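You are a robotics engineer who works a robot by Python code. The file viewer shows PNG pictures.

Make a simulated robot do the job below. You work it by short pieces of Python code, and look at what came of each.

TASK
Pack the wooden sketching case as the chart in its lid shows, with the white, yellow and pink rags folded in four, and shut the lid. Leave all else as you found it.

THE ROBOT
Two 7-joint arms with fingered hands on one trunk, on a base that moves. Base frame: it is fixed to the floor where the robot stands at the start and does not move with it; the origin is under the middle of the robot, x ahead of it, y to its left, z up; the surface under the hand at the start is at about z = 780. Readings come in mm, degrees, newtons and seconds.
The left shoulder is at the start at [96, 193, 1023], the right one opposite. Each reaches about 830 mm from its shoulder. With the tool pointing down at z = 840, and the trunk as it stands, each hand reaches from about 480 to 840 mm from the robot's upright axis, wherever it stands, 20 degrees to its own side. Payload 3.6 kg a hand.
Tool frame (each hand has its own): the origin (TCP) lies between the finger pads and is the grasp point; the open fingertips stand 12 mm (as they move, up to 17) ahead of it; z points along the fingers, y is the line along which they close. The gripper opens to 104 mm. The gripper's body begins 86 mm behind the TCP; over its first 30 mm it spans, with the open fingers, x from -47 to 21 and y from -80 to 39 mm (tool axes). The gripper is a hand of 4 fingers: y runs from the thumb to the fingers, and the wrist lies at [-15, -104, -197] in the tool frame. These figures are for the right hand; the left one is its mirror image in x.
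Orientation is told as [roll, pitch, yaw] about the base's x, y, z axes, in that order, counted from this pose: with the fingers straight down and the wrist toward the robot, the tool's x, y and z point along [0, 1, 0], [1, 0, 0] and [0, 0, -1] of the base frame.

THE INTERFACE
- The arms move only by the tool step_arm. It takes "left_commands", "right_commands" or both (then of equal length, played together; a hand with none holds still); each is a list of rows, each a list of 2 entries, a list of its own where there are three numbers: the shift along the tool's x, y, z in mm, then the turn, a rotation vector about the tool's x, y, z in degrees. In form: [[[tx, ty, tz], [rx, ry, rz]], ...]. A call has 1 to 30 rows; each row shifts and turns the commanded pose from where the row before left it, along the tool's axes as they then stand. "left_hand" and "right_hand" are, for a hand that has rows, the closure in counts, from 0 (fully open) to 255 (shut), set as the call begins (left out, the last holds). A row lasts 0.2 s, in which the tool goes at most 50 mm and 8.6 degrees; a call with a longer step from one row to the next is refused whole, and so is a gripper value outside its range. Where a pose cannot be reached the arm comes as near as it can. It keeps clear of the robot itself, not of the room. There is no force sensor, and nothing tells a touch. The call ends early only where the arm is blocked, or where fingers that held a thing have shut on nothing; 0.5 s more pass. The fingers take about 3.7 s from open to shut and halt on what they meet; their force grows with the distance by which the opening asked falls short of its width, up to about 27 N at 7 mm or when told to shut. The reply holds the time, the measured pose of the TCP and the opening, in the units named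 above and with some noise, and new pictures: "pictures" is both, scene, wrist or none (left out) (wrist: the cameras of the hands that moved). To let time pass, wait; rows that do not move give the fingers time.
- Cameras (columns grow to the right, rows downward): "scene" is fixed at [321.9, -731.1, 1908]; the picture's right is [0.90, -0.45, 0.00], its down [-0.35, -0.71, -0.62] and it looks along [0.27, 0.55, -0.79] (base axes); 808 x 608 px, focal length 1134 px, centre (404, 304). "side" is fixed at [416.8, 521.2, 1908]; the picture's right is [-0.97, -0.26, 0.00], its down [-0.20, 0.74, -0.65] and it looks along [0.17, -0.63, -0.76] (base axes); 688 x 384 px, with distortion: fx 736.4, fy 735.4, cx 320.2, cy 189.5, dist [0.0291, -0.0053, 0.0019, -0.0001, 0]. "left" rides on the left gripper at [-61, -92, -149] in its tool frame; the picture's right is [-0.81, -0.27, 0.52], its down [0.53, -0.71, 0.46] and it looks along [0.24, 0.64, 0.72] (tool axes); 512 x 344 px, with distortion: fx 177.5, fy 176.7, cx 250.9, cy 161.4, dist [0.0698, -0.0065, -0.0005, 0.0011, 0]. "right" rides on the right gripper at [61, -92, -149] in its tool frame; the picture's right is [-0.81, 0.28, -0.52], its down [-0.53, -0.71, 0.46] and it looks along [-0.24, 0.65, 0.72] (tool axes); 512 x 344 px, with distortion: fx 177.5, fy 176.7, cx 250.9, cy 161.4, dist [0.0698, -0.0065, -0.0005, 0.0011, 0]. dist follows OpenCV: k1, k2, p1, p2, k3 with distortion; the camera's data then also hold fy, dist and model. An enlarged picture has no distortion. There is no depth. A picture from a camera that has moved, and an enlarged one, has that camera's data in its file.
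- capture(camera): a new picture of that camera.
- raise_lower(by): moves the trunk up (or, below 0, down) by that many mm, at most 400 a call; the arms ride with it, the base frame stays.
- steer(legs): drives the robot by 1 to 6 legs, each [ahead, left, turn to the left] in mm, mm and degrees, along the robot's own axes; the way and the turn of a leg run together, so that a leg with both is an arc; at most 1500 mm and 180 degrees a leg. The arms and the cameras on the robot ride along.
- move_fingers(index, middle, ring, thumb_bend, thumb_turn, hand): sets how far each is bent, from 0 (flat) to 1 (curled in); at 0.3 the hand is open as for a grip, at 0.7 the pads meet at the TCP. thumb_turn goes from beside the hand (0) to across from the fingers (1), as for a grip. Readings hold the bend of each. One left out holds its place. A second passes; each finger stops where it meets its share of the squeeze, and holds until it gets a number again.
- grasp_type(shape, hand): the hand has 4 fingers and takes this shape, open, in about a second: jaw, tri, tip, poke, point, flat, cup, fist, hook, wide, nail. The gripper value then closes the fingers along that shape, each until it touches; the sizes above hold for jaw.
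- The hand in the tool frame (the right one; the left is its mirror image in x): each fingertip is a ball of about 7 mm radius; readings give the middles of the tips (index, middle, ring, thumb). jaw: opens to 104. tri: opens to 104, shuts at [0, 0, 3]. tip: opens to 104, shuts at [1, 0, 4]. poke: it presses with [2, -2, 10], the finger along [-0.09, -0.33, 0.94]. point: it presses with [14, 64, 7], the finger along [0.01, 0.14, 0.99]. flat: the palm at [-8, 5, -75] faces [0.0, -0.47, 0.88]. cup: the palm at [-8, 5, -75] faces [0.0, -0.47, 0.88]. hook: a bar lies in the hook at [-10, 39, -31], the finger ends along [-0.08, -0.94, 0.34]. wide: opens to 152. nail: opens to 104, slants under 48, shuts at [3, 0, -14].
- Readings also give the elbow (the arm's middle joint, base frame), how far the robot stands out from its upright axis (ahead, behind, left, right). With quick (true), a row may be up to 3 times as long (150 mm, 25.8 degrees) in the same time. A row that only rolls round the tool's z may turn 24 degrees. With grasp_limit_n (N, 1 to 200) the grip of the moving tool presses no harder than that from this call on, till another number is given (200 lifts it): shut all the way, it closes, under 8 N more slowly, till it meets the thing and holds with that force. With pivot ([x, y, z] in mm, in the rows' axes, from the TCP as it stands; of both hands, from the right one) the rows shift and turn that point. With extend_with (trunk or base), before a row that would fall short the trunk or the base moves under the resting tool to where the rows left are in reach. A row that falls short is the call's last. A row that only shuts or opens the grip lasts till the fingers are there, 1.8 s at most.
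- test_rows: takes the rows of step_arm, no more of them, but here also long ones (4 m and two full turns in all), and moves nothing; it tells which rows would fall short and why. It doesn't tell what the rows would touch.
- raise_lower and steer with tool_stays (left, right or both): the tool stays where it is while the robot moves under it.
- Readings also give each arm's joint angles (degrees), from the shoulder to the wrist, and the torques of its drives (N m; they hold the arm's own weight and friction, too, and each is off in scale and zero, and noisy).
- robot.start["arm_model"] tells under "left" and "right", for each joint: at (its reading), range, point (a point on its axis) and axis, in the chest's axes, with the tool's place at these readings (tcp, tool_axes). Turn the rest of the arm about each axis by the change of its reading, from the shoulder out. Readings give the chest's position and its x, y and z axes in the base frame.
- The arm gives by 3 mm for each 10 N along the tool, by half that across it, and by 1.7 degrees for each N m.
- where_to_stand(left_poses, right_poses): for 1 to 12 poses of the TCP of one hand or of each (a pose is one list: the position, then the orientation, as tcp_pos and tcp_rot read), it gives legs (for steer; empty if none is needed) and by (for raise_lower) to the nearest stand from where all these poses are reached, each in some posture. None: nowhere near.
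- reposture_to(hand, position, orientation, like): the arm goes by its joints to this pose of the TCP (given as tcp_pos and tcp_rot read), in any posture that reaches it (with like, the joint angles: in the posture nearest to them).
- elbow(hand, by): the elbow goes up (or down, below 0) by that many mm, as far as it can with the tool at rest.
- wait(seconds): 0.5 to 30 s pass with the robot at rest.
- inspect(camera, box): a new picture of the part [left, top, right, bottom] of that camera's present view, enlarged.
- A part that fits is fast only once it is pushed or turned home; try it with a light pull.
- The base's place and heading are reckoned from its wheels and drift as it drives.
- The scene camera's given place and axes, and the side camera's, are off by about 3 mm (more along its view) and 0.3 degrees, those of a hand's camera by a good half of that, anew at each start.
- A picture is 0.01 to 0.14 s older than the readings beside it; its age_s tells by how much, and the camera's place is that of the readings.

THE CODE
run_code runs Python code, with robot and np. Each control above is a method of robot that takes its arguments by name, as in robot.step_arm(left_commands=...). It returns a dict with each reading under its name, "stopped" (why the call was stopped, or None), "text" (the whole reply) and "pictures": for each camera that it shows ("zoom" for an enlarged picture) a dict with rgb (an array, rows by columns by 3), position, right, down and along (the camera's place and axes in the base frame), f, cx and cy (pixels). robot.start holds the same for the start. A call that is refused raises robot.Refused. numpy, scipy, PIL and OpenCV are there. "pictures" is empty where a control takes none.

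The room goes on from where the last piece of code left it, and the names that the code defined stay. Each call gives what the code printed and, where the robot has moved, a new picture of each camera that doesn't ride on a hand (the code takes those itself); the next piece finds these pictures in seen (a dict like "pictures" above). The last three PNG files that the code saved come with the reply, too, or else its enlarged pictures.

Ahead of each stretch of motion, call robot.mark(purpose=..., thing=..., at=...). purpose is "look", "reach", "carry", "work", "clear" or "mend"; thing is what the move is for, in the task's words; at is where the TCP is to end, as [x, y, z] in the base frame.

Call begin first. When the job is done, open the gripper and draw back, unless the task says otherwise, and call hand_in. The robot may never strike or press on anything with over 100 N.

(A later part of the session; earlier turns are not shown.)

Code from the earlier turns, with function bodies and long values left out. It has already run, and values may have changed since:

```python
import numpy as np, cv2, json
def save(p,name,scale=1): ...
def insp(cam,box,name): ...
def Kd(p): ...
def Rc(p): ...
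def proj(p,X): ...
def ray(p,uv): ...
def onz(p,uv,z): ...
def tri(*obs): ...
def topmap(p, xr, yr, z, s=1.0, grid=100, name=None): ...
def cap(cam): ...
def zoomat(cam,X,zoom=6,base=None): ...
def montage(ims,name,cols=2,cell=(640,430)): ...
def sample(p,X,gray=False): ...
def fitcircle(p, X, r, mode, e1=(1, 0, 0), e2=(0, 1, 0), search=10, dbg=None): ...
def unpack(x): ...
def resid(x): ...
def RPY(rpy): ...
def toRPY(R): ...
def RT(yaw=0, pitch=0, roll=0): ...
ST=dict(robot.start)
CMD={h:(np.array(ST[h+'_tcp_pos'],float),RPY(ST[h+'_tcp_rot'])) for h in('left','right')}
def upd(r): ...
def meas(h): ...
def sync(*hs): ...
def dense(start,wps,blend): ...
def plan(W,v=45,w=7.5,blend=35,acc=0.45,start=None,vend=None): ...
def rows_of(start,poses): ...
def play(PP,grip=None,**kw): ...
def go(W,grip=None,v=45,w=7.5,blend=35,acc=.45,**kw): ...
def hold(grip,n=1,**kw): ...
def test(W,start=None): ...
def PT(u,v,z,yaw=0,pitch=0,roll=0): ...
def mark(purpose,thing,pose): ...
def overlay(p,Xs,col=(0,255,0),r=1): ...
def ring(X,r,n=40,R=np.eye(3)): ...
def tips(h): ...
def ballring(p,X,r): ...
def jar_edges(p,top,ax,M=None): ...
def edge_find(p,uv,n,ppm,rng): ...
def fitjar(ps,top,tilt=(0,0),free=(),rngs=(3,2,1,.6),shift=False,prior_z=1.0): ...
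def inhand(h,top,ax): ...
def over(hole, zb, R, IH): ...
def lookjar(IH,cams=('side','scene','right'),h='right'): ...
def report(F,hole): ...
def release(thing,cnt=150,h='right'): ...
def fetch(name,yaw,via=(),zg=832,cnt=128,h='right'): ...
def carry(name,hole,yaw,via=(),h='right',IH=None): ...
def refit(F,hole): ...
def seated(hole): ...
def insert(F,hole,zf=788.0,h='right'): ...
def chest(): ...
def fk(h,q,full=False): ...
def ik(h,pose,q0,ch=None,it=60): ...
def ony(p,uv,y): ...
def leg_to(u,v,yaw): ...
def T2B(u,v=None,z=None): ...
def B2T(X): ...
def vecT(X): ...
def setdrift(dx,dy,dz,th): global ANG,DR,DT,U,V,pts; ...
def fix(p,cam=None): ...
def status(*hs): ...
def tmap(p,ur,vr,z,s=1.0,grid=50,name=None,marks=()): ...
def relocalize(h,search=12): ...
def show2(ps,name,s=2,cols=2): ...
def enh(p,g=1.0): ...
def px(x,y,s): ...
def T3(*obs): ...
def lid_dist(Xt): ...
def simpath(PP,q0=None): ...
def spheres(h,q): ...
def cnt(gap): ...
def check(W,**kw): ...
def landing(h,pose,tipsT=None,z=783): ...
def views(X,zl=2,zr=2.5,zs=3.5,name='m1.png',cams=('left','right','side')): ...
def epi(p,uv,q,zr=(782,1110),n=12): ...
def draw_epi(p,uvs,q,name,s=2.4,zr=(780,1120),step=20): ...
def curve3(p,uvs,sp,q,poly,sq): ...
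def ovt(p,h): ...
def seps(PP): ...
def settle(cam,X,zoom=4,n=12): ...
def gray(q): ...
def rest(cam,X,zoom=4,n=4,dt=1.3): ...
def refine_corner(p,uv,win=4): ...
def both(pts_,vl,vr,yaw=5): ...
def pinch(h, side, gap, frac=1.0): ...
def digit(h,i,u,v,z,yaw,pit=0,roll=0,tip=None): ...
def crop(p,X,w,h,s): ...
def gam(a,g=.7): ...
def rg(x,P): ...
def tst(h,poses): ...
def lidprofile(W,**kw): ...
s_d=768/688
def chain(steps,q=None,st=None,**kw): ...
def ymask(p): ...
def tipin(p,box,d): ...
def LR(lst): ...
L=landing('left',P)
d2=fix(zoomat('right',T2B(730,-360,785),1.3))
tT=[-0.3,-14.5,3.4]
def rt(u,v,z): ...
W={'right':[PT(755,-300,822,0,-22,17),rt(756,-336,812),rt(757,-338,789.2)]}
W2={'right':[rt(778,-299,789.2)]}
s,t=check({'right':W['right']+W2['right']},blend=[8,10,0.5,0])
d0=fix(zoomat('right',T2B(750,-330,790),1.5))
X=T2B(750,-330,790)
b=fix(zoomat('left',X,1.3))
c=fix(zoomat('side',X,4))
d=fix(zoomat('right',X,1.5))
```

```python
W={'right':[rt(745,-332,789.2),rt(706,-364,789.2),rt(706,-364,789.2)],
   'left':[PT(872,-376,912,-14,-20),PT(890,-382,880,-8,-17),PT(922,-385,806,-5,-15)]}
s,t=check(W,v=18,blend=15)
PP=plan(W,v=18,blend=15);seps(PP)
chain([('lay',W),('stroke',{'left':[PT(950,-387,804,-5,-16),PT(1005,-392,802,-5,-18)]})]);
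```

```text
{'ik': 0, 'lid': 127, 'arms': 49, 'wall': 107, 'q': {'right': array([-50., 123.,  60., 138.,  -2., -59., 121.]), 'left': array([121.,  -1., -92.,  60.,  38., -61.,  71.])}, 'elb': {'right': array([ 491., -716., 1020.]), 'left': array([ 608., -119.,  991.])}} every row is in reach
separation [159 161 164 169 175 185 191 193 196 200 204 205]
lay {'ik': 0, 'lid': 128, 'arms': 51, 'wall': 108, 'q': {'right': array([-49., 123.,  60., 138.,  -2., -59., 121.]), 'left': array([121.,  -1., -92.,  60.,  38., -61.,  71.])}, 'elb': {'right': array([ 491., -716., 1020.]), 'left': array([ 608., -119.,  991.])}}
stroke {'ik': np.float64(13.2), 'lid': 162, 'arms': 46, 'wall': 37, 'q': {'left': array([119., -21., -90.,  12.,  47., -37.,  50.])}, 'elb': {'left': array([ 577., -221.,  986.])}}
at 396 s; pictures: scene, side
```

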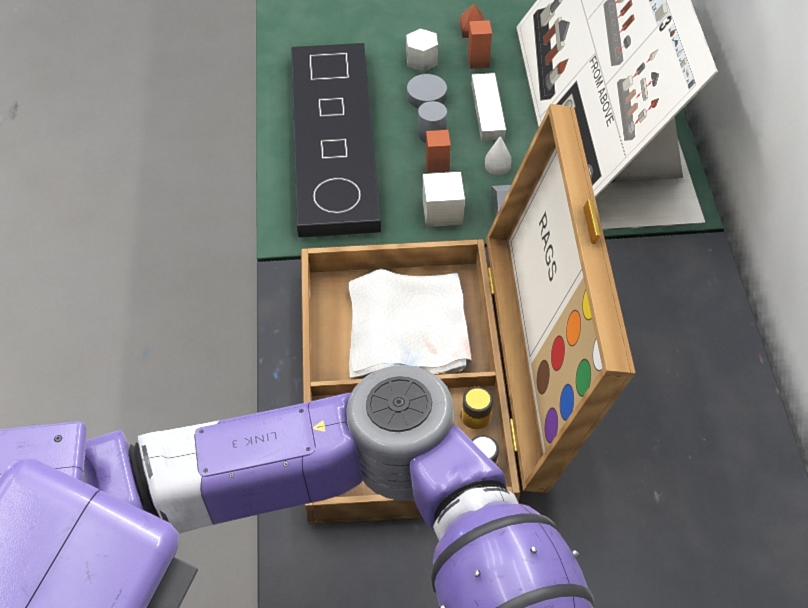

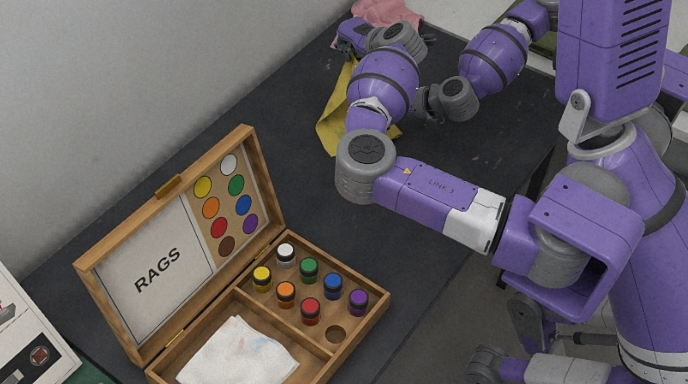

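```python
W={'right':[rt(740,-330,789.2),rt(694,-358,789.2),rt(694,-358,789.2)],
   'left':[PT(868,-371,912,-14,-20),PT(880,-372,880,-8,-17),PT(910,-372,810,-4,-15)]}
s,t=check(W,v=16,blend=15)
assert s['ik']<2 and s['arms']>25 and 'short' not in t
mark('mend','yellow rag',W['left'][-1])
go(W,v=16,blend=15)
status()
X=T2B(900,-372,795)
b=fix(zoomat('left',X,1.5));c=fix(zoomat('side',T2B(850,-372,795),4));d=fix(cap('right'))
montage([b,c,d],'m1.png',cell=(768,520))
```

```text
{'ik': 0, 'lid': 127, 'arms': 49, 'wall': 120, 'q': {'right': array([-50., 123.,  60., 140.,  -2., -62., 121.]), 'left': array([122.,   2., -92.,  67.,  37., -65.,  74.])}, 'elb': {'right': array([ 494., -714., 1018.]), 'left': array([610., -99., 994.])}} every row is in reach
left T [ 909.2 -372.5  809.6] rpy [ -0.1 -15.   -4.1] err [-0.8 -0.5 -0.4] [-0.1  0.  -0.2] gap 0.0 q [121.3, 2.3, -91.3, 67.0, 36.3, -64.9, 73.8] elb [610. -98. 993.]
right T [ 706.7 -360.5  799.3] rpy [ 21.7 -25.2  -0.1] err [ 0.9 -1.5  1. ] [-0.3 -0.1 -0.3] gap 14.8 q [-47.2, 124.4, 56.2, 140.0, -2.9, -62.8, 123.3] elb [ 498. -711. 1027.]
t 399.1 stopped None
at 399 s; pictures: scene, side, m1.png
```

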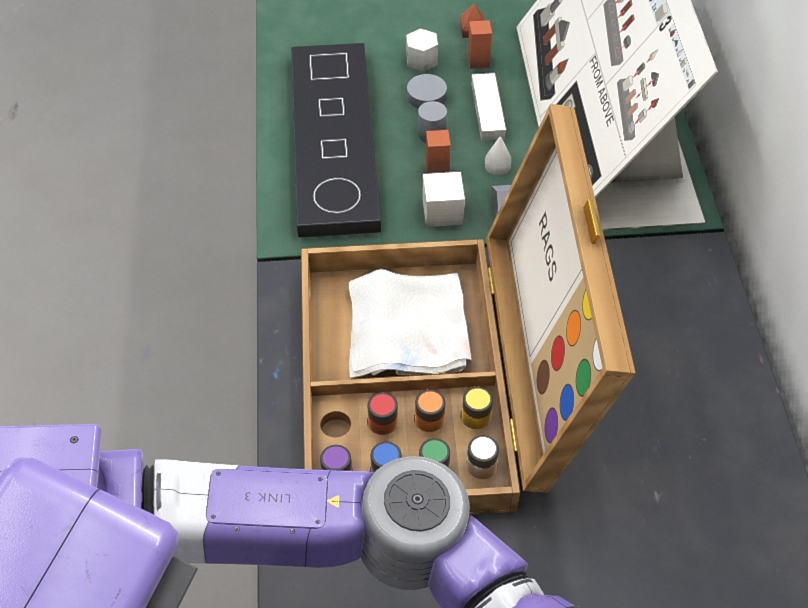

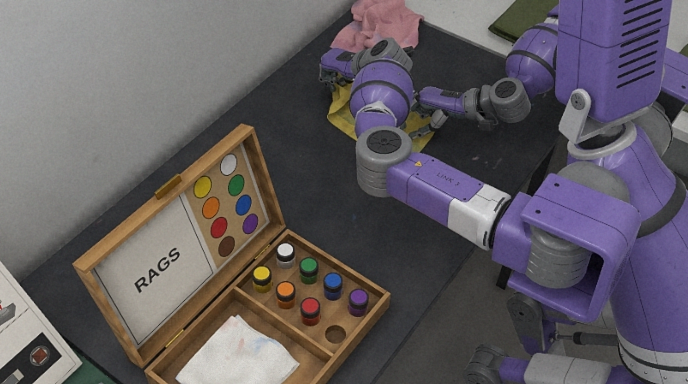

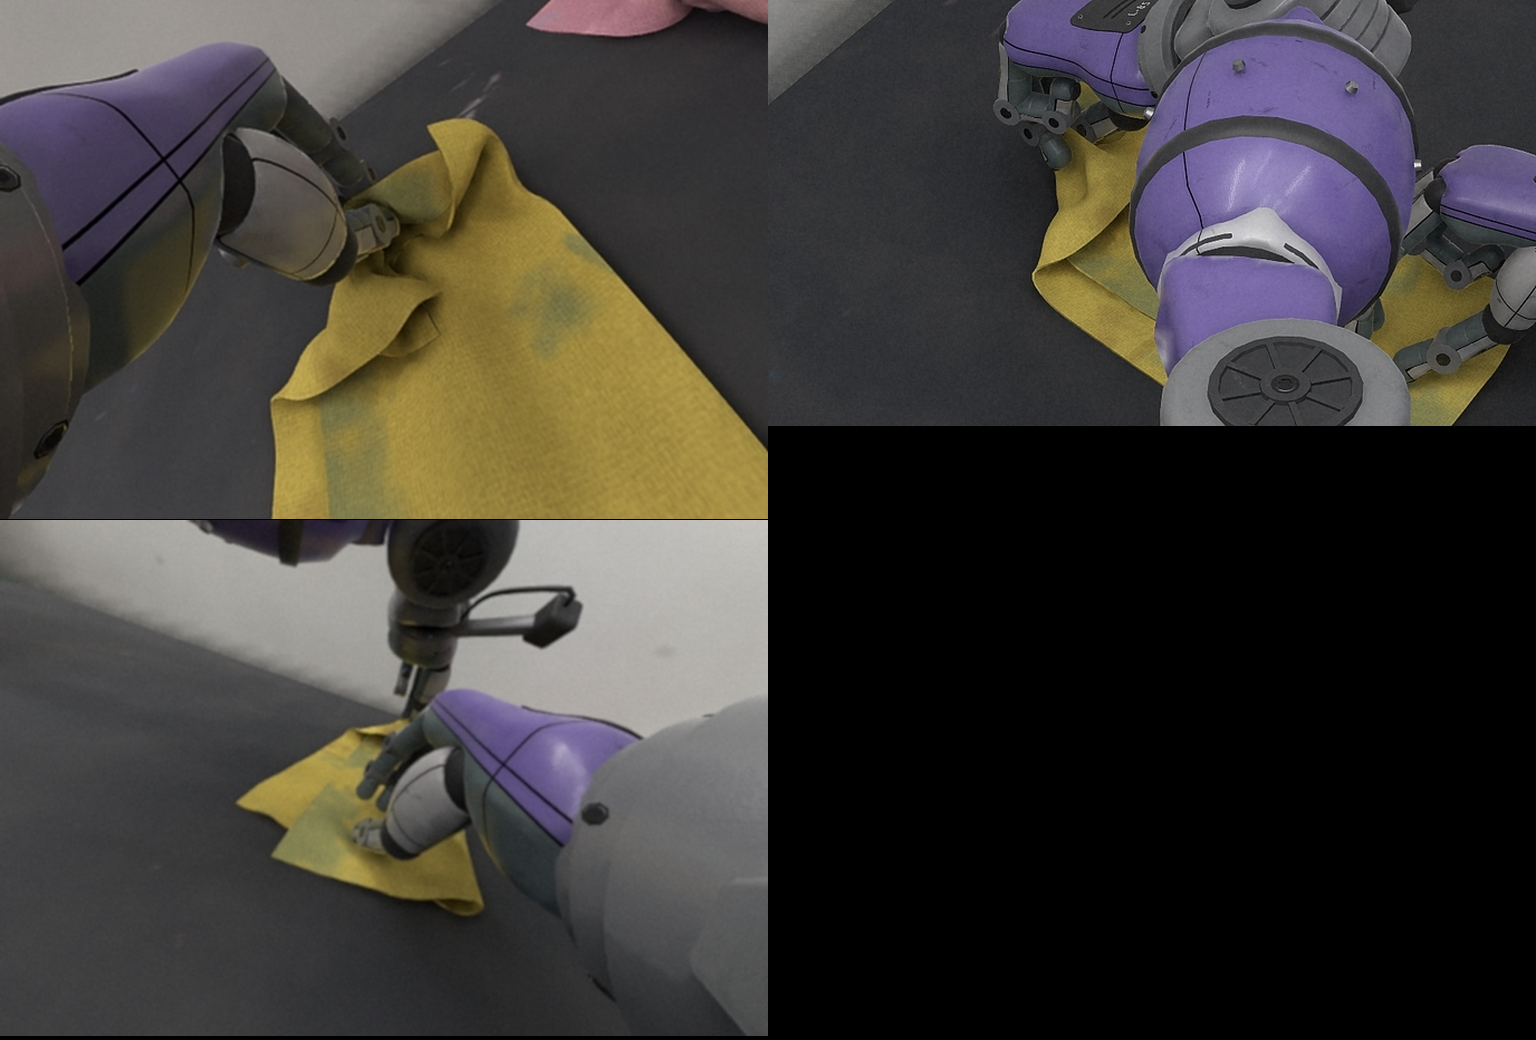

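```python
mark('mend','yellow rag',PT(932,-373,815))
g=40;n=7;p,R=CMD['left'];y=R[:,1].copy()
play({'left':[(p+y*g/2*min(1,(i+1.2)/n),R) for i in range(n)]},{'left':cnt(g)})
status('left');print(B2T(tips('left')).round(1))
X=T2B(910,-372,795)
b=fix(zoomat('left',X,1.7));c=fix(zoomat('side',T2B(900,-372,795),6));d=fix(zoomat('right',X,6))
montage([b,c,d],'m1.png',cell=(768,520))
```

```text
left T [ 928.4 -373.4  814.5] rpy [ -0.1 -15.1  -4. ] err [-0.8 -0.1 -0.6] [-0.1 -0.  -0.1] gap 40.2 q [121.4, -0.3, -90.2, 59.9, 37.7, -61.8, 69.9] elb [ 609. -113.  994.]
t 401.0 stopped None
[[ 954.7 -384.2  818.4]
 [ 956.5 -366.3  817.8]
 [ 909.8 -347.2  866.5]
 [ 902.2 -371.1  804.7]]
at 401 s; pictures: scene, side, m1.png
```

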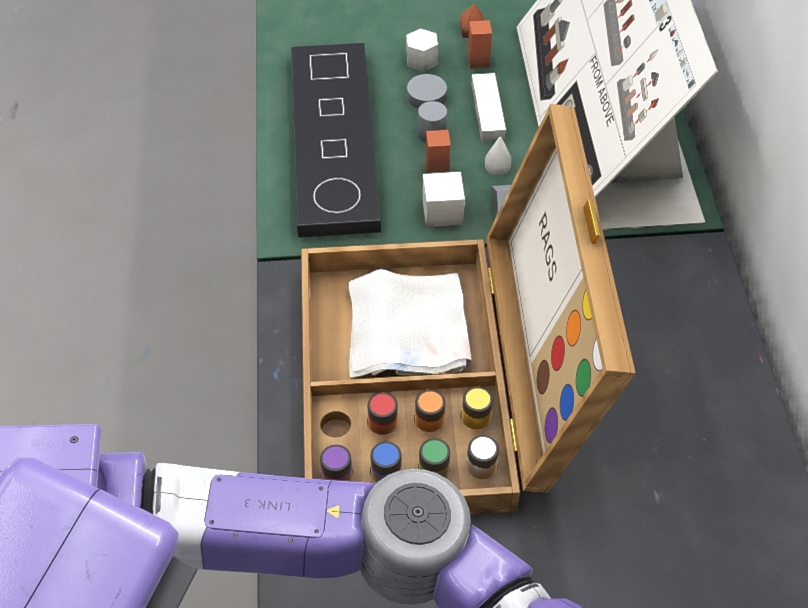

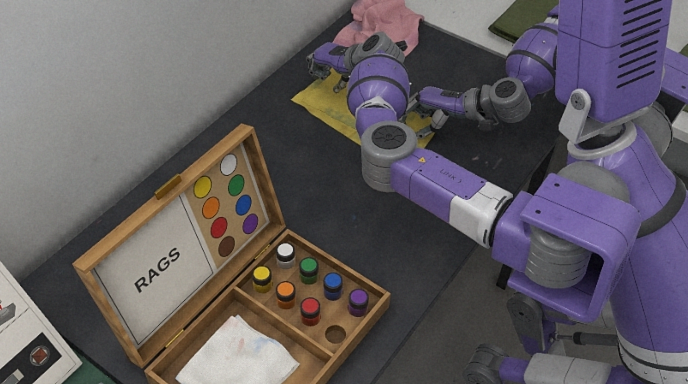

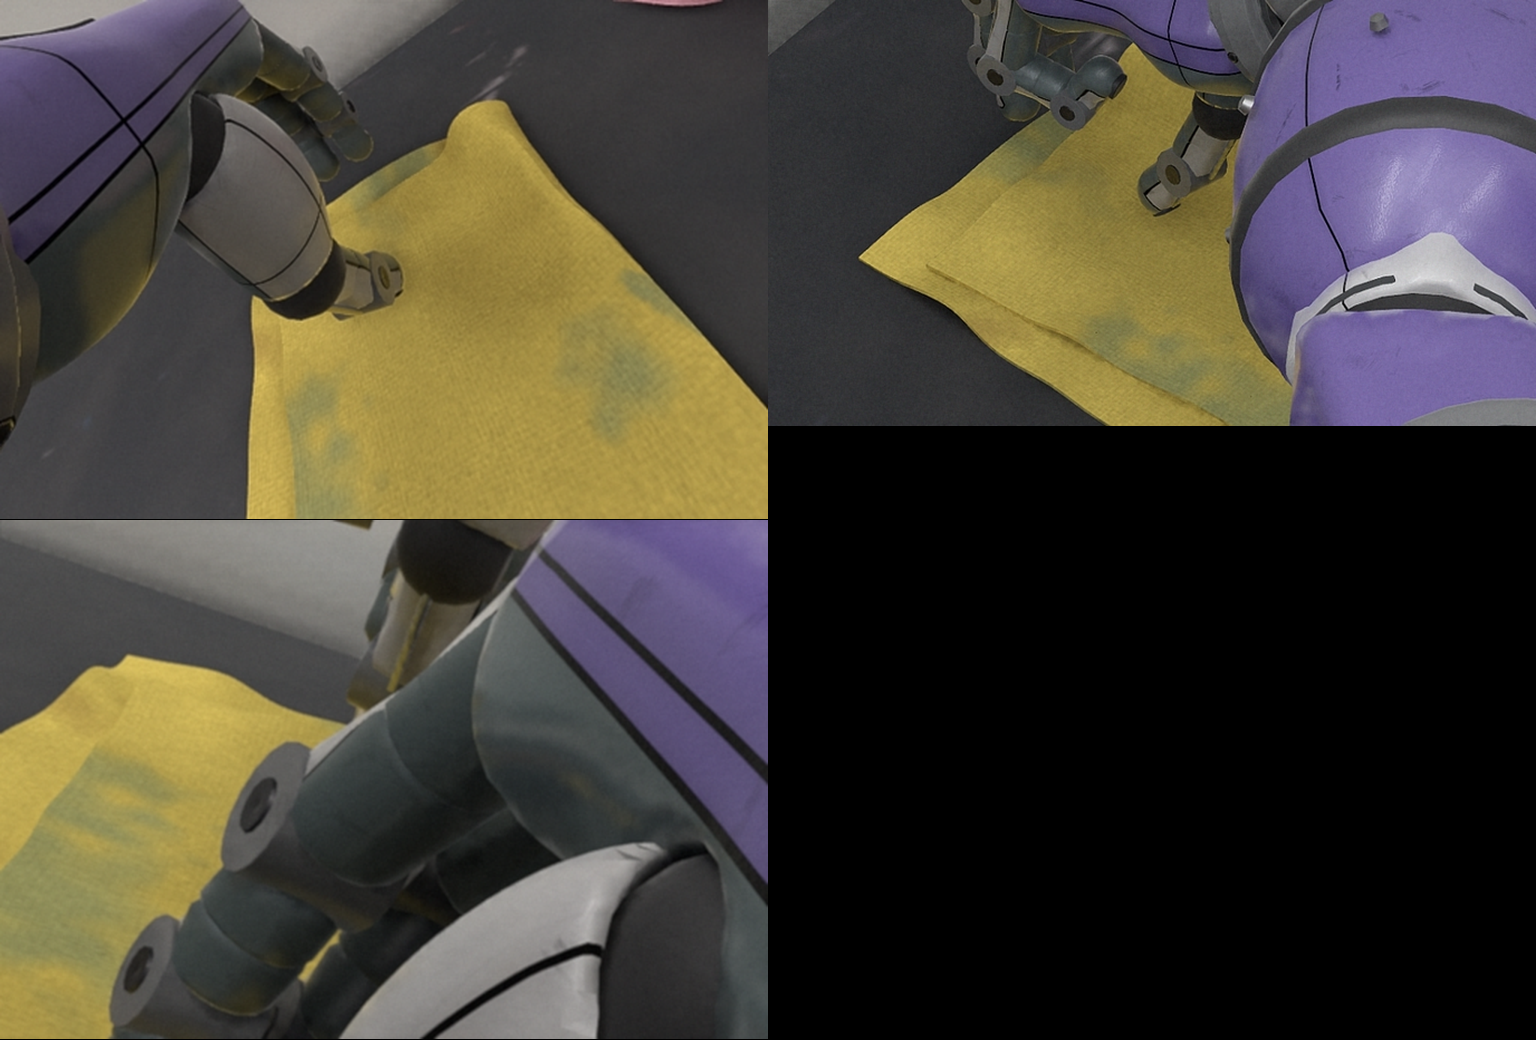

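```python
print('far lower',B2T(onz(c,px(860-768,258,s_d),785)).round(1),'far upper',B2T(onz(c,px(927-768,266,s_d),787)).round(1),'far crease',B2T(onz(b,px(497,101,1.5),792)).round(1))
d=fix(zoomat('right',T2B(720,-340,785),2))
im=tmap(d,(630,900),(-460,-230),785,s=3.5,name='t.png')
```

```text
far lower [ 975.2 -298.9  785.1] far upper [ 953.5 -307.6  787.1] far crease [ 958.  -441.8  792.1]
at 401 s; pictures: t.png
```

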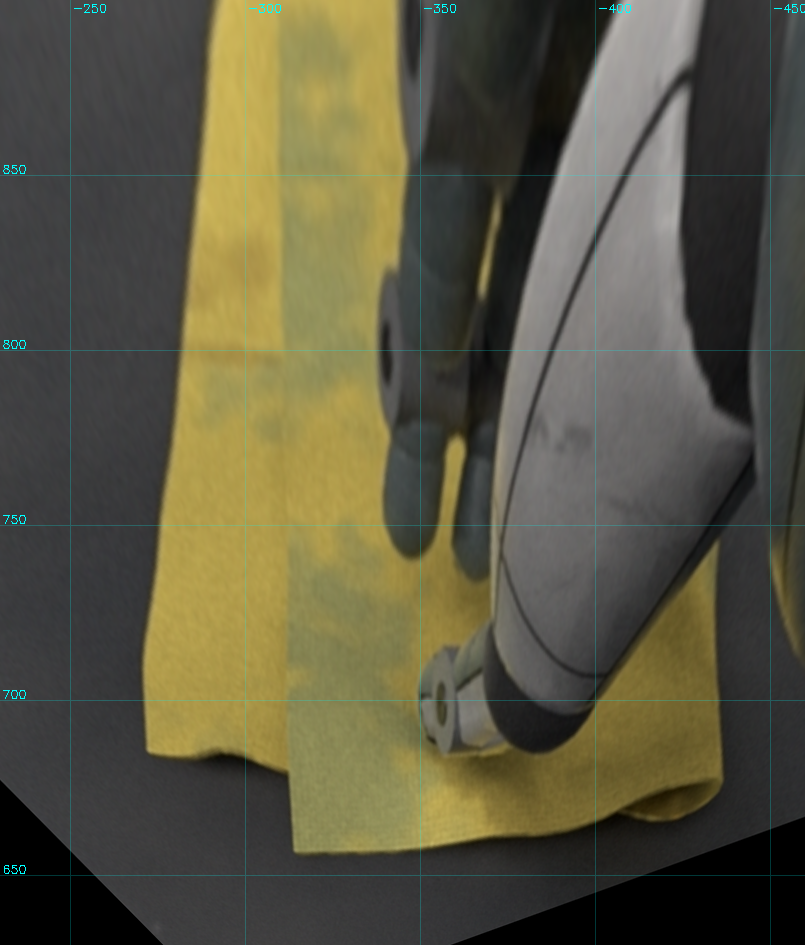

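```python
print(ST['left_fingertips'])
tT=[0.7,-28.5,3.4]
P=digit('left',3,664,-321,787.2,55,-0.8,tip=tT);print(B2T(P[0]))
Pa=(P[0]+[0,0,22],P[1])
W={'right':[PT(704,-363,825,0,-25,22),PT(720,-480,870,5,-12,15),PT(765,-600,905,10,0,10),PT(765,-600,905,10,0,10)],
   'left':[PT(926,-372,832,-4,-15),PT(890,-360,860,5,-12),PT(760,-320,860,35,-5),Pa]}
s,t=check(W,v=[18,45,45,35],blend=[8,25,35,0])
chain([('a',W),('b',{'left':[P]}),('pinch',{'left':[PT(695,-350,820),PT(695,-350,791)]}),('flip',{'left':[PT(740,-352,880),PT(830,-355,895),PT(925,-360,810,0,-10)]})]);
```

```text
[[-8.9, 27.0, 3.3], [9.1, 27.4, 4.0], [24.7, -6.2, -55.5], [0.5, -28.0, 2.6]]
[ 680.89151295 -298.09683221  790.99759072]
{'ik': np.float64(0.9), 'lid': 146, 'arms': 41, 'wall': 101, 'q': {'right': array([ -5., 109.,  44., 101., 103., -50.,  17.]), 'left': array([ 134.,    3.,  -99.,  101.,   77., -113.,  149.])}, 'elb': {'right': array([ 395., -757., 1099.]), 'left': array([ 610.,  -92., 1057.])}} every row is in reach
a {'ik': 0, 'lid': 146, 'arms': 40, 'wall': 102, 'q': {'right': array([ -4., 109.,  43., 101., 103., -50.,  17.]), 'left': array([ 134.,    3.,  -99.,  101.,   77., -113.,  149.])}, 'elb': {'right': array([ 395., -757., 1099.]), 'left': array([ 610.,  -92., 1057.])}}
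b {'ik': 0, 'lid': 153, 'arms': 152, 'wall': 357, 'q': {'left': array([ 132.,    3., -101.,  101.,   75., -111.,  150.])}, 'elb': {'left': array([ 611.,  -94., 1045.])}}
pinch {'ik': 0, 'lid': 144, 'arms': 153, 'wall': 325, 'q': {'left': array([ 135.,   10., -105.,  111.,   57.,  -83.,  107.])}, 'elb': {'left': array([ 608.,  -56., 1063.])}}
flip {'ik': 0, 'lid': 145, 'arms': 128, 'wall': 102, 'q': {'left': array([ 130.,   -2., -105.,   57.,   55.,  -59.,   74.])}, 'elb': {'left': array([ 609., -122., 1033.])}}
at 401 s; pictures: scene, side
```

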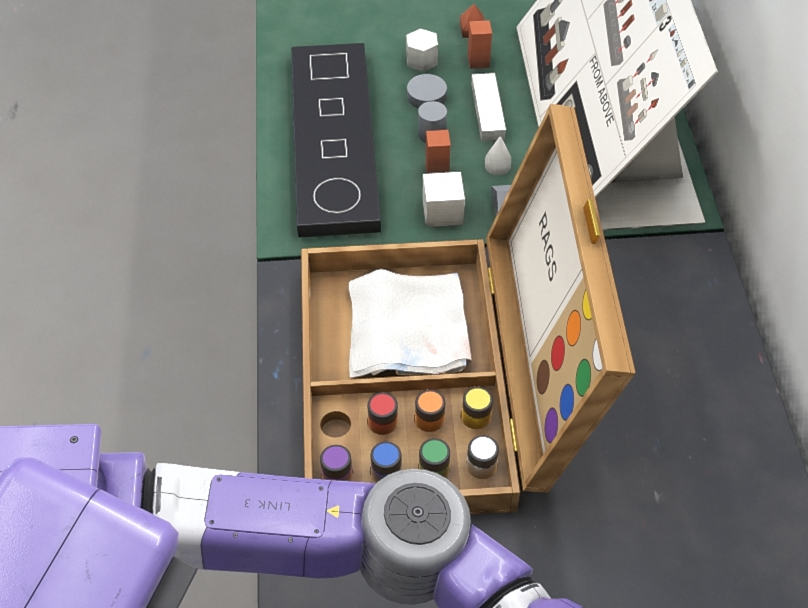

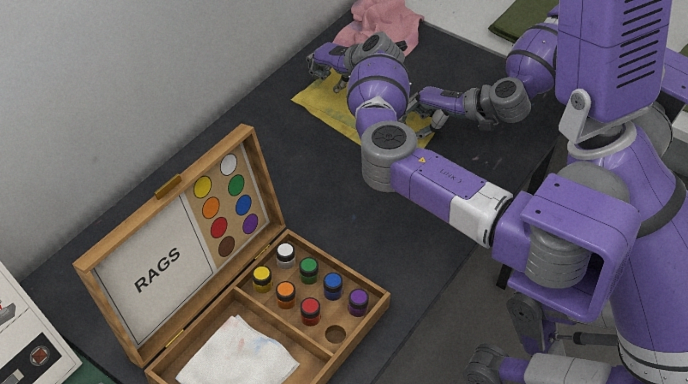

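```python
P=digit('left',3,664,-321,787.2,53,-0.8,tip=[0.5,-28,2.8]);Pa=(P[0]+[0,0,20],P[1])
W={'right':[PT(704,-363,825,0,-25,22),PT(705,-480,870,5,-12,15),PT(715,-600,905,10,0,10),PT(715,-600,905,10,0,10)],
   'left':[PT(926,-372,832,-4,-15),PT(890,-360,855,5,-12),PT(760,-320,850,32,-5),Pa]}
s,t=check(W,v=[18,45,45,35],blend=[8,25,35,0]);assert s['ik']<2 and s['arms']>25 and 'short' not in t
mark('mend','yellow rag',P)
go(W,{'right':cnt(44)},v=[18,45,45,35],blend=[8,25,35,0])
status()
L=landing('left',P)
X=T2B(680,-300,785)
b=fix(zoomat('left',X,2.5));d=fix(zoomat('right',X,3))
montage([overlay(b,L),overlay(d,L)],'m1.png',cell=(768,520))
```

```text
{'ik': np.float64(2.1), 'lid': 141, 'arms': 45, 'wall': 101, 'q': {'right': array([ -0.,  98.,  47., 112.,  96., -58.,  22.]), 'left': array([ 133.,    4.,  -99.,  102.,   75., -113.,  148.])}, 'elb': {'right': array([ 354., -775., 1061.]), 'left': array([ 610.,  -90., 1052.])}} every row is in reach
Traceback (most recent call last):
  File "code145", line 4, in <module>
    s,t=check(W,v=[18,45,45,35],blend=[8,25,35,0]);assert s['ik']<2 and s['arms']>25 and 'short' not in t
                                                          ^^^^^^^^^^^^^^^^^^^^^^^^^^^^^^^^^^^^^^^^^^^^^^^
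AssertionError
at 401 s; pictures: scene, side
```

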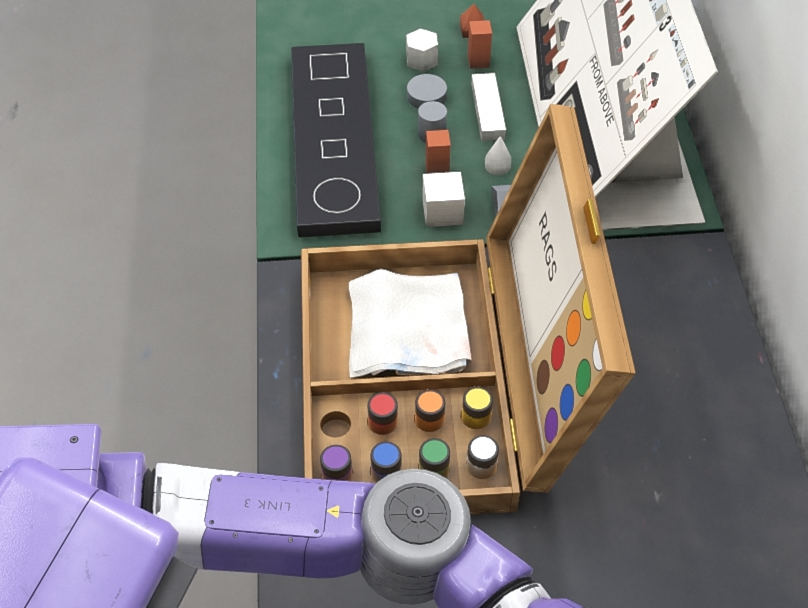

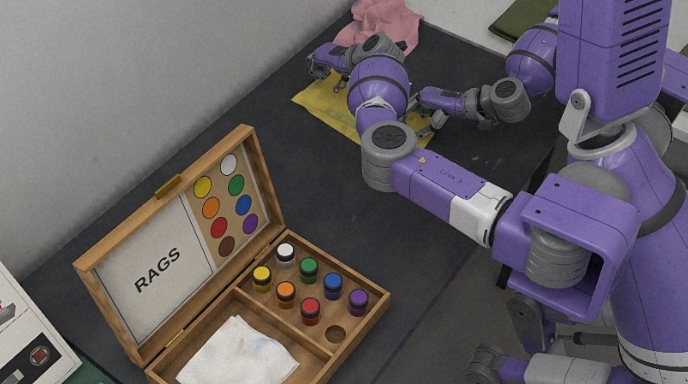

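```python
W['right']=[PT(712,-364,825,0,-24,22),PT(725,-480,870,5,-10,15),PT(715,-600,905,10,0,10),PT(715,-600,905,10,0,10)]
s,t=check(W,v=[18,45,45,35],blend=[8,25,35,0]);assert s['ik']<2 and s['arms']>25 and 'short' not in t
mark('mend','yellow rag',P)
go(W,{'right':cnt(44)},v=[18,45,45,35],blend=[8,25,35,0])
status()
L=landing('left',P)
X=T2B(680,-300,785)
b=fix(zoomat('left',X,2.5));d=fix(zoomat('right',X,3))
montage([overlay(b,L),overlay(d,L)],'m1.png',cell=(768,520))
```

```text
{'ik': 0, 'lid': 141, 'arms': 33, 'wall': 101, 'q': {'right': array([  4.,  98.,  41., 112.,  96., -57.,  22.]), 'left': array([ 133.,    4.,  -99.,  102.,   75., -113.,  148.])}, 'elb': {'right': array([ 354., -774., 1065.]), 'left': array([ 610.,  -90., 1052.])}} every row is in reach
left T [ 681.2 -298.4  809.3] rpy [ 0.  -1.1 53. ] err [-0.1  0.5 -1.1] [ 0.2 -0.3 -0. ] gap 40.2 q [133.2, 3.8, -99.0, 102.1, 74.9, -113.3, 147.8] elb [ 611.  -90. 1050.]
right T [ 714.8 -600.6  905.4] rpy [ 9.8 -0.2  9.9] err [-0.2 -0.6  0.4] [-0.2 -0.2 -0.1] gap 46.8 q [4.3, 98.0, 42.2, 112.2, 96.0, -57.9, 22.1] elb [ 354. -775. 1062.]
t 404.1 stopped None
[[ 704.6 -282.7  787.5]
 [ 664.  -321.   787.4]]
at 404 s; pictures: scene, side, m1.png
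```

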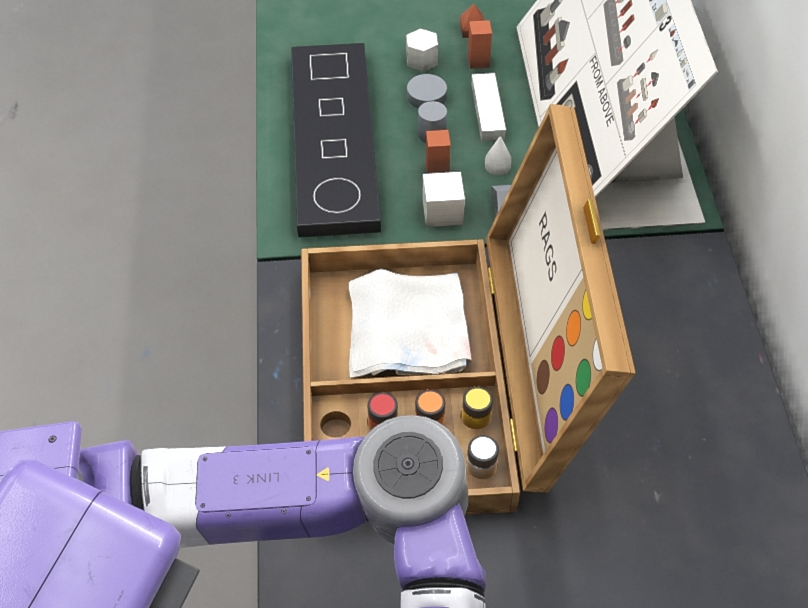

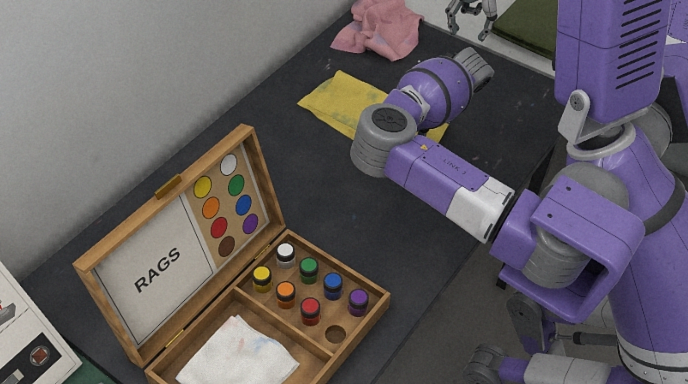

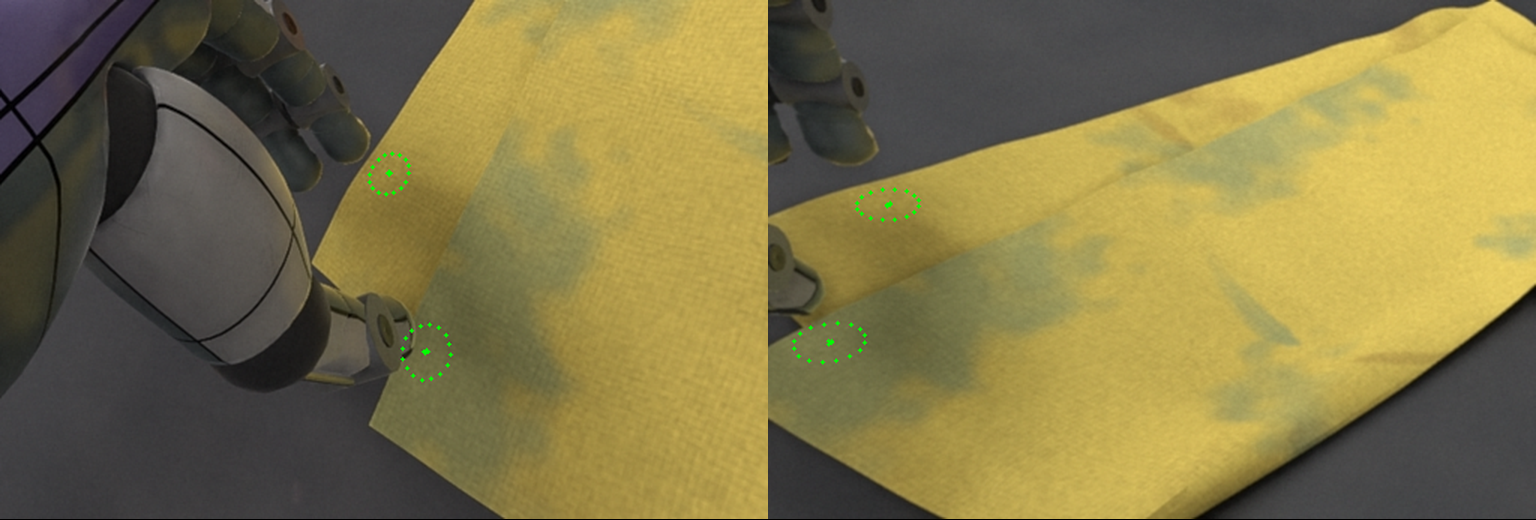

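```python
Cq=B2T(onz(b,px(371,425,1.5),783.5));Dq=B2T(onz(b,px(314,262,1.5),783.5));print(Cq.round(1),Dq.round(1))
P=digit('left',3,Cq[0]+7,Cq[1]-6.5,787.2,53,-0.8)
L=landing('left',P)
assert 635<Cq[0]<662
go({'left':[P]},v=12)
b0=fix(zoomat('left',X,2.0))
g=36;n=7;p,R=CMD['left'];y=R[:,1].copy();y[2]=0;y/=np.linalg.norm(y)
play({'left':[(p+y*g/2*min(1,(i+1.5)/n),R) for i in range(n+1)]},{'left':cnt(4)})
status('left');print(B2T(tips('left')).round(1))
b=fix(zoomat('left',T2B(700,-330,785),1.5));d=fix(zoomat('right',T2B(780,-340,785),1.6));c=fix(zoomat('side',T2B(880,-372,785),5))
montage([b0,b,d,c],'m1.png',cell=(768,520))
```

```text
[ 640.6 -316.7  783.6] [ 669.2 -274.   783.6]
[[ 688.2 -284.9  787.3]
 [ 647.6 -323.2  787.2]]
left T [ 675.4 -287.6  791.9] rpy [-0.2 -1.1 53. ] err [-0.2 -0.8  1.7] [-0.  -0.4 -0. ] gap 4.7 q [137.7, 3.6, -107.9, 104.6, 78.7, -104.4, 151.6] elb [ 607.  -90. 1078.]
t 407.7 stopped None
[[ 685.7 -287.   789.7]
 [ 672.2 -275.9  788.5]
 [ 651.2 -276.9  856.1]
 [ 670.2 -294.   789.9]]
at 408 s; pictures: scene, side, m1.png
```

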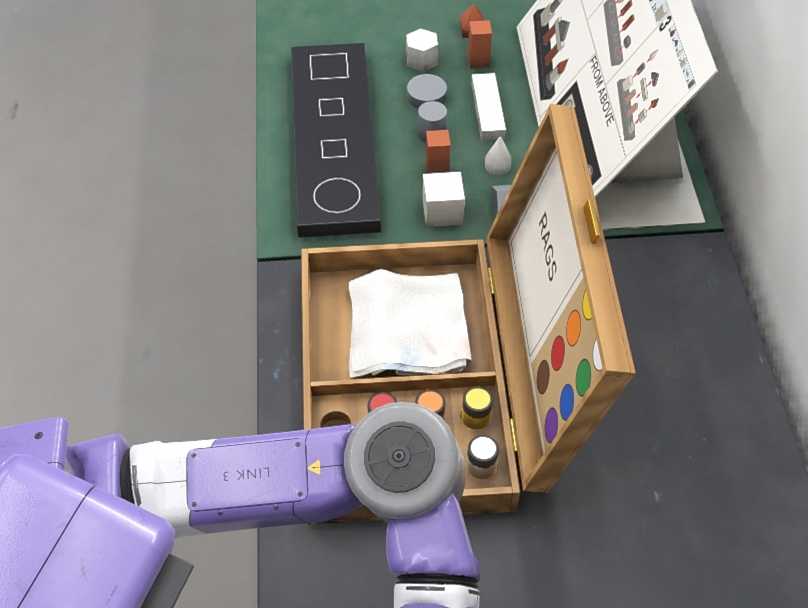

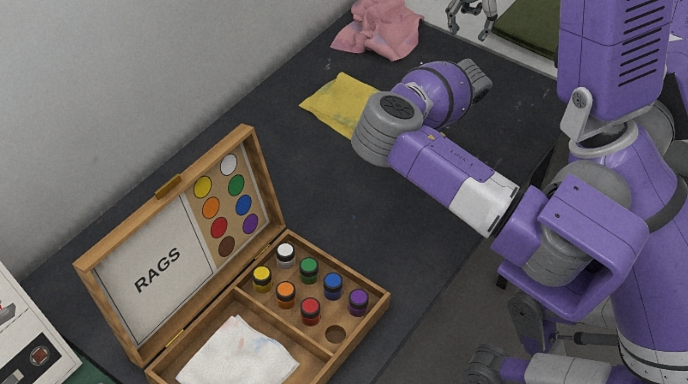

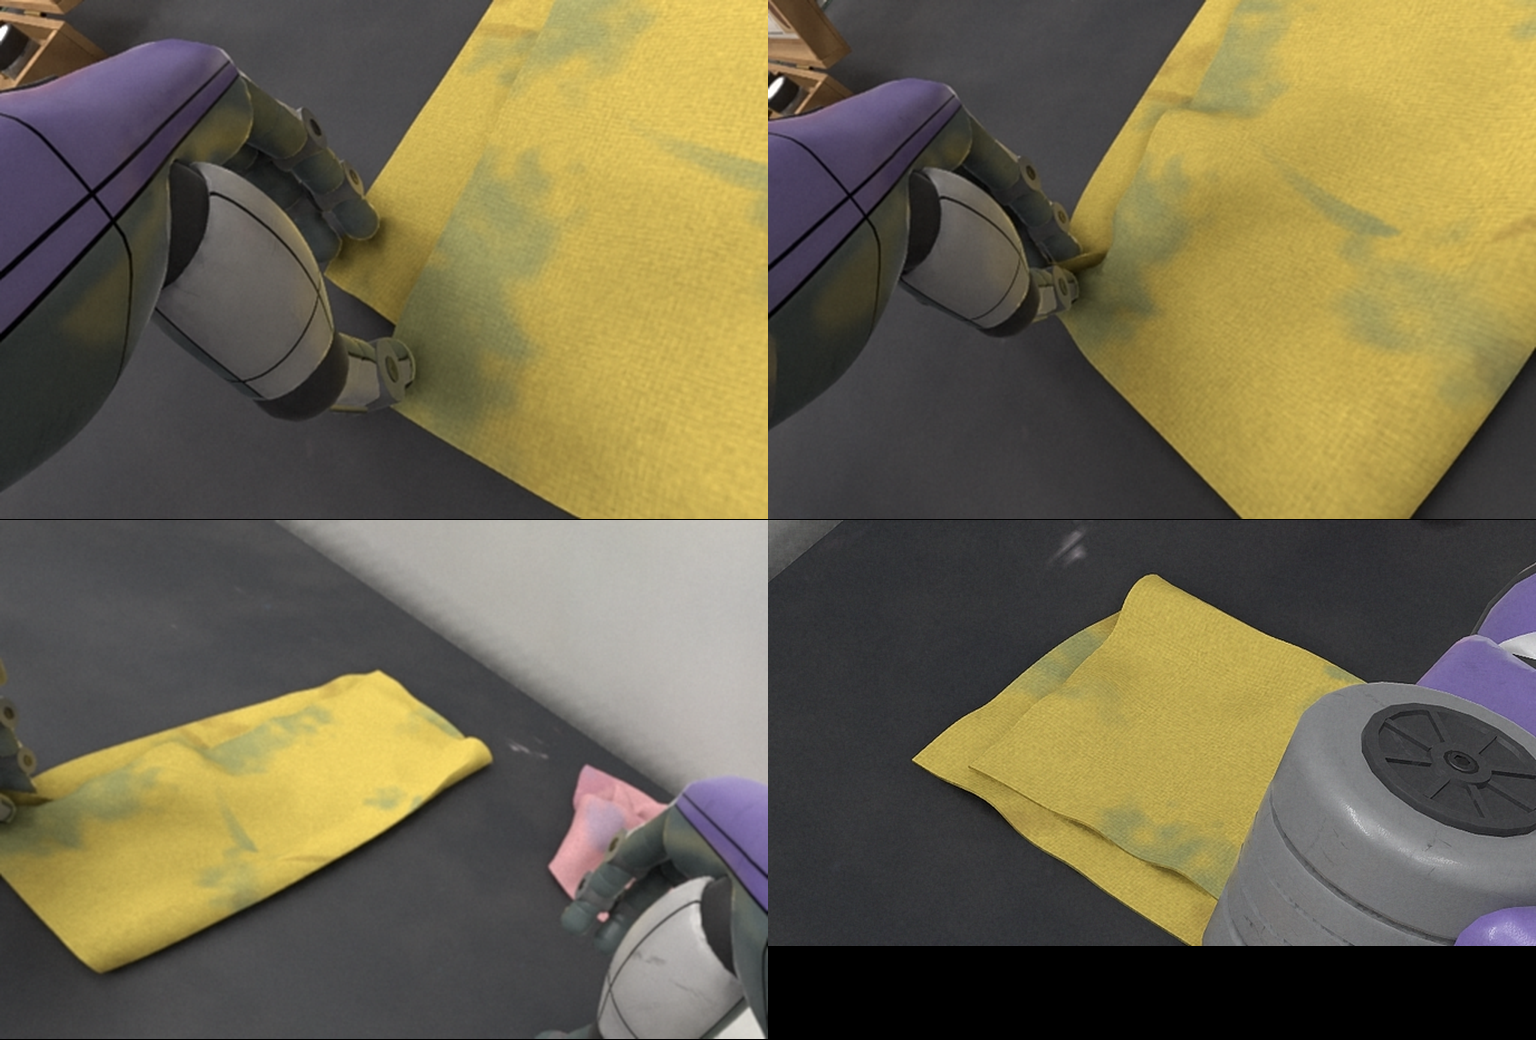

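```python
p,R=CMD['left']
mark('reach','yellow rag',PT(690,-350,791))
play({'left':[(p+[0,0,5],R),(p+[0,0,9],R)]})
go({'left':[(p+[0,0,20],R),PT(684,-315,825,30,-1),PT(692,-348,825,-4,-1)]},{'left':cnt(40)},v=[6,20,20],blend=[4,15,0])
status('left')
b=fix(zoomat('left',T2B(700,-350,785),1.3));d=fix(zoomat('right',T2B(780,-340,785),1.3));c=fix(zoomat('side',T2B(880,-372,785),5))
montage([b,c,tmap(b,(630,900),(-480,-240),785,s=2),tmap(d,(630,1000),(-480,-240),785,s=1.4)],'m1.png',cell=(768,540))
```

```text
left T [ 692.1 -347.5  824.1] rpy [ 0.2 -0.9 -4.1] err [ 0.1  0.5 -0.9] [ 0.2  0.  -0.1] gap 39.0 q [143.8, 11.0, -106.5, 114.0, 61.9, -78.4, 104.9] elb [ 598.  -49. 1106.]
t 411.5 stopped None
at 411 s; pictures: scene, side, m1.png
```

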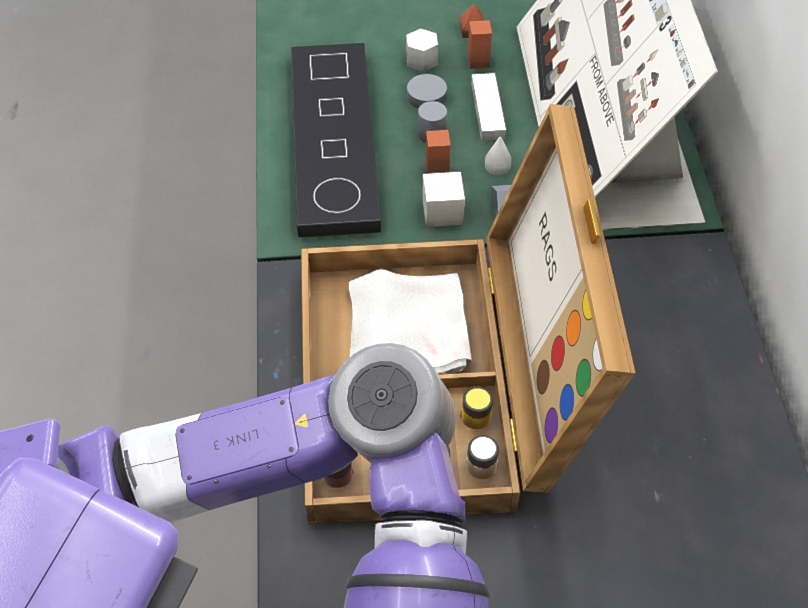

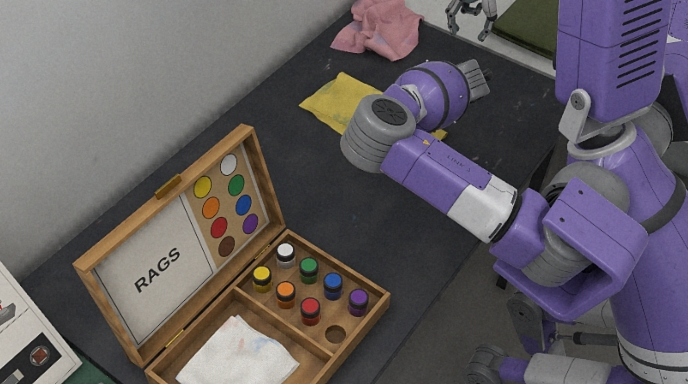

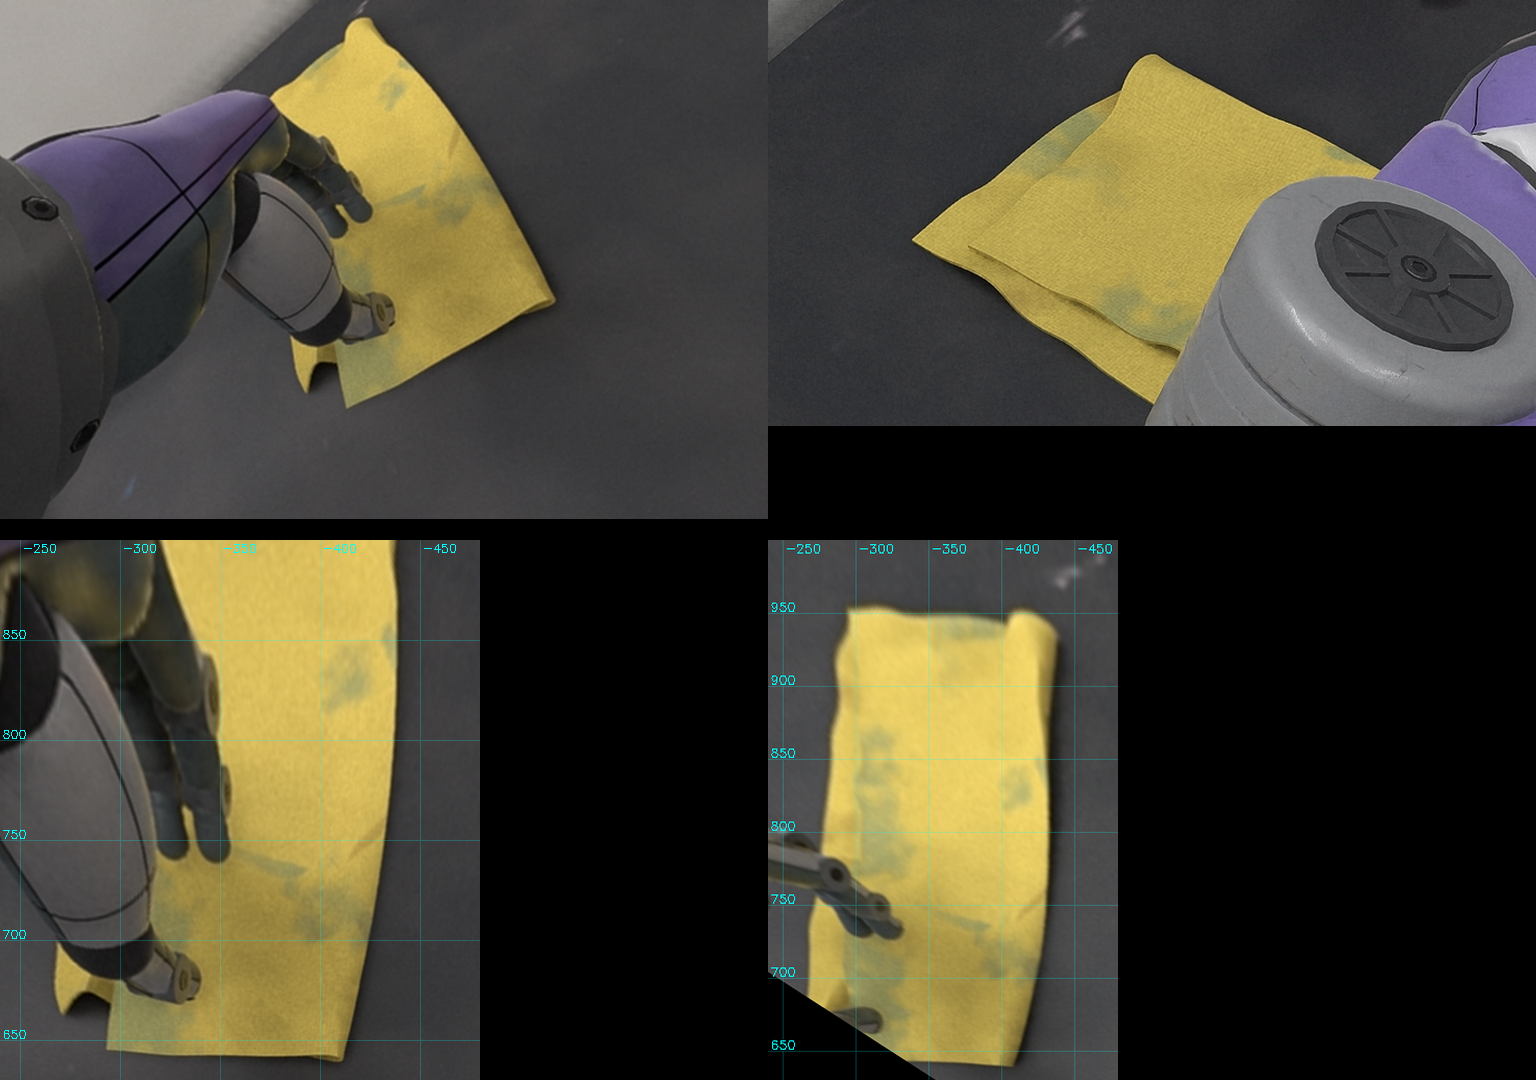

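```python
P=digit('left',3,657,-347,788.0,-4,-0.5)
L=landing('left',P)
mark('reach','yellow rag',P)
go({'left':[P]},v=14)
print(B2T(tips('left')).round(1))
pinch('left',+1,39,.85)
status('left');print(ST['left_fingertips'])
b=fix(zoomat('left',T2B(700,-350,785),1.5));d=fix(zoomat('right',T2B(780,-340,785),1.3));c=fix(zoomat('side',T2B(880,-372,785),5))
montage([b,c,d],'m1.png',cell=(768,540))
```

```text
[[ 711.2 -359.   787.8]
 [ 657.  -347.   788. ]]
[[ 711.7 -359.5  789.7]
 [ 713.2 -341.6  789.5]
 [ 679.8 -323.7  849.4]
 [ 659.  -346.4  789.8]]
left T [ 700.8 -349.8  794.2] rpy [ 0.1 -0.4 -4. ] err [-0.7 -0.3  2.7] [ 0.1  0.  -0. ] gap 0.0 q [140.2, 9.9, -109.3, 111.2, 58.2, -76.2, 105.3] elb [ 604.  -56. 1087.]
t 415.0 stopped None
[[-9.5, 3.3, 4.0], [7.3, 5.2, 3.9], [24.7, -6.8, -58.8], [1.2, -11.2, 4.4]]
at 415 s; pictures: scene, side, m1.png
```

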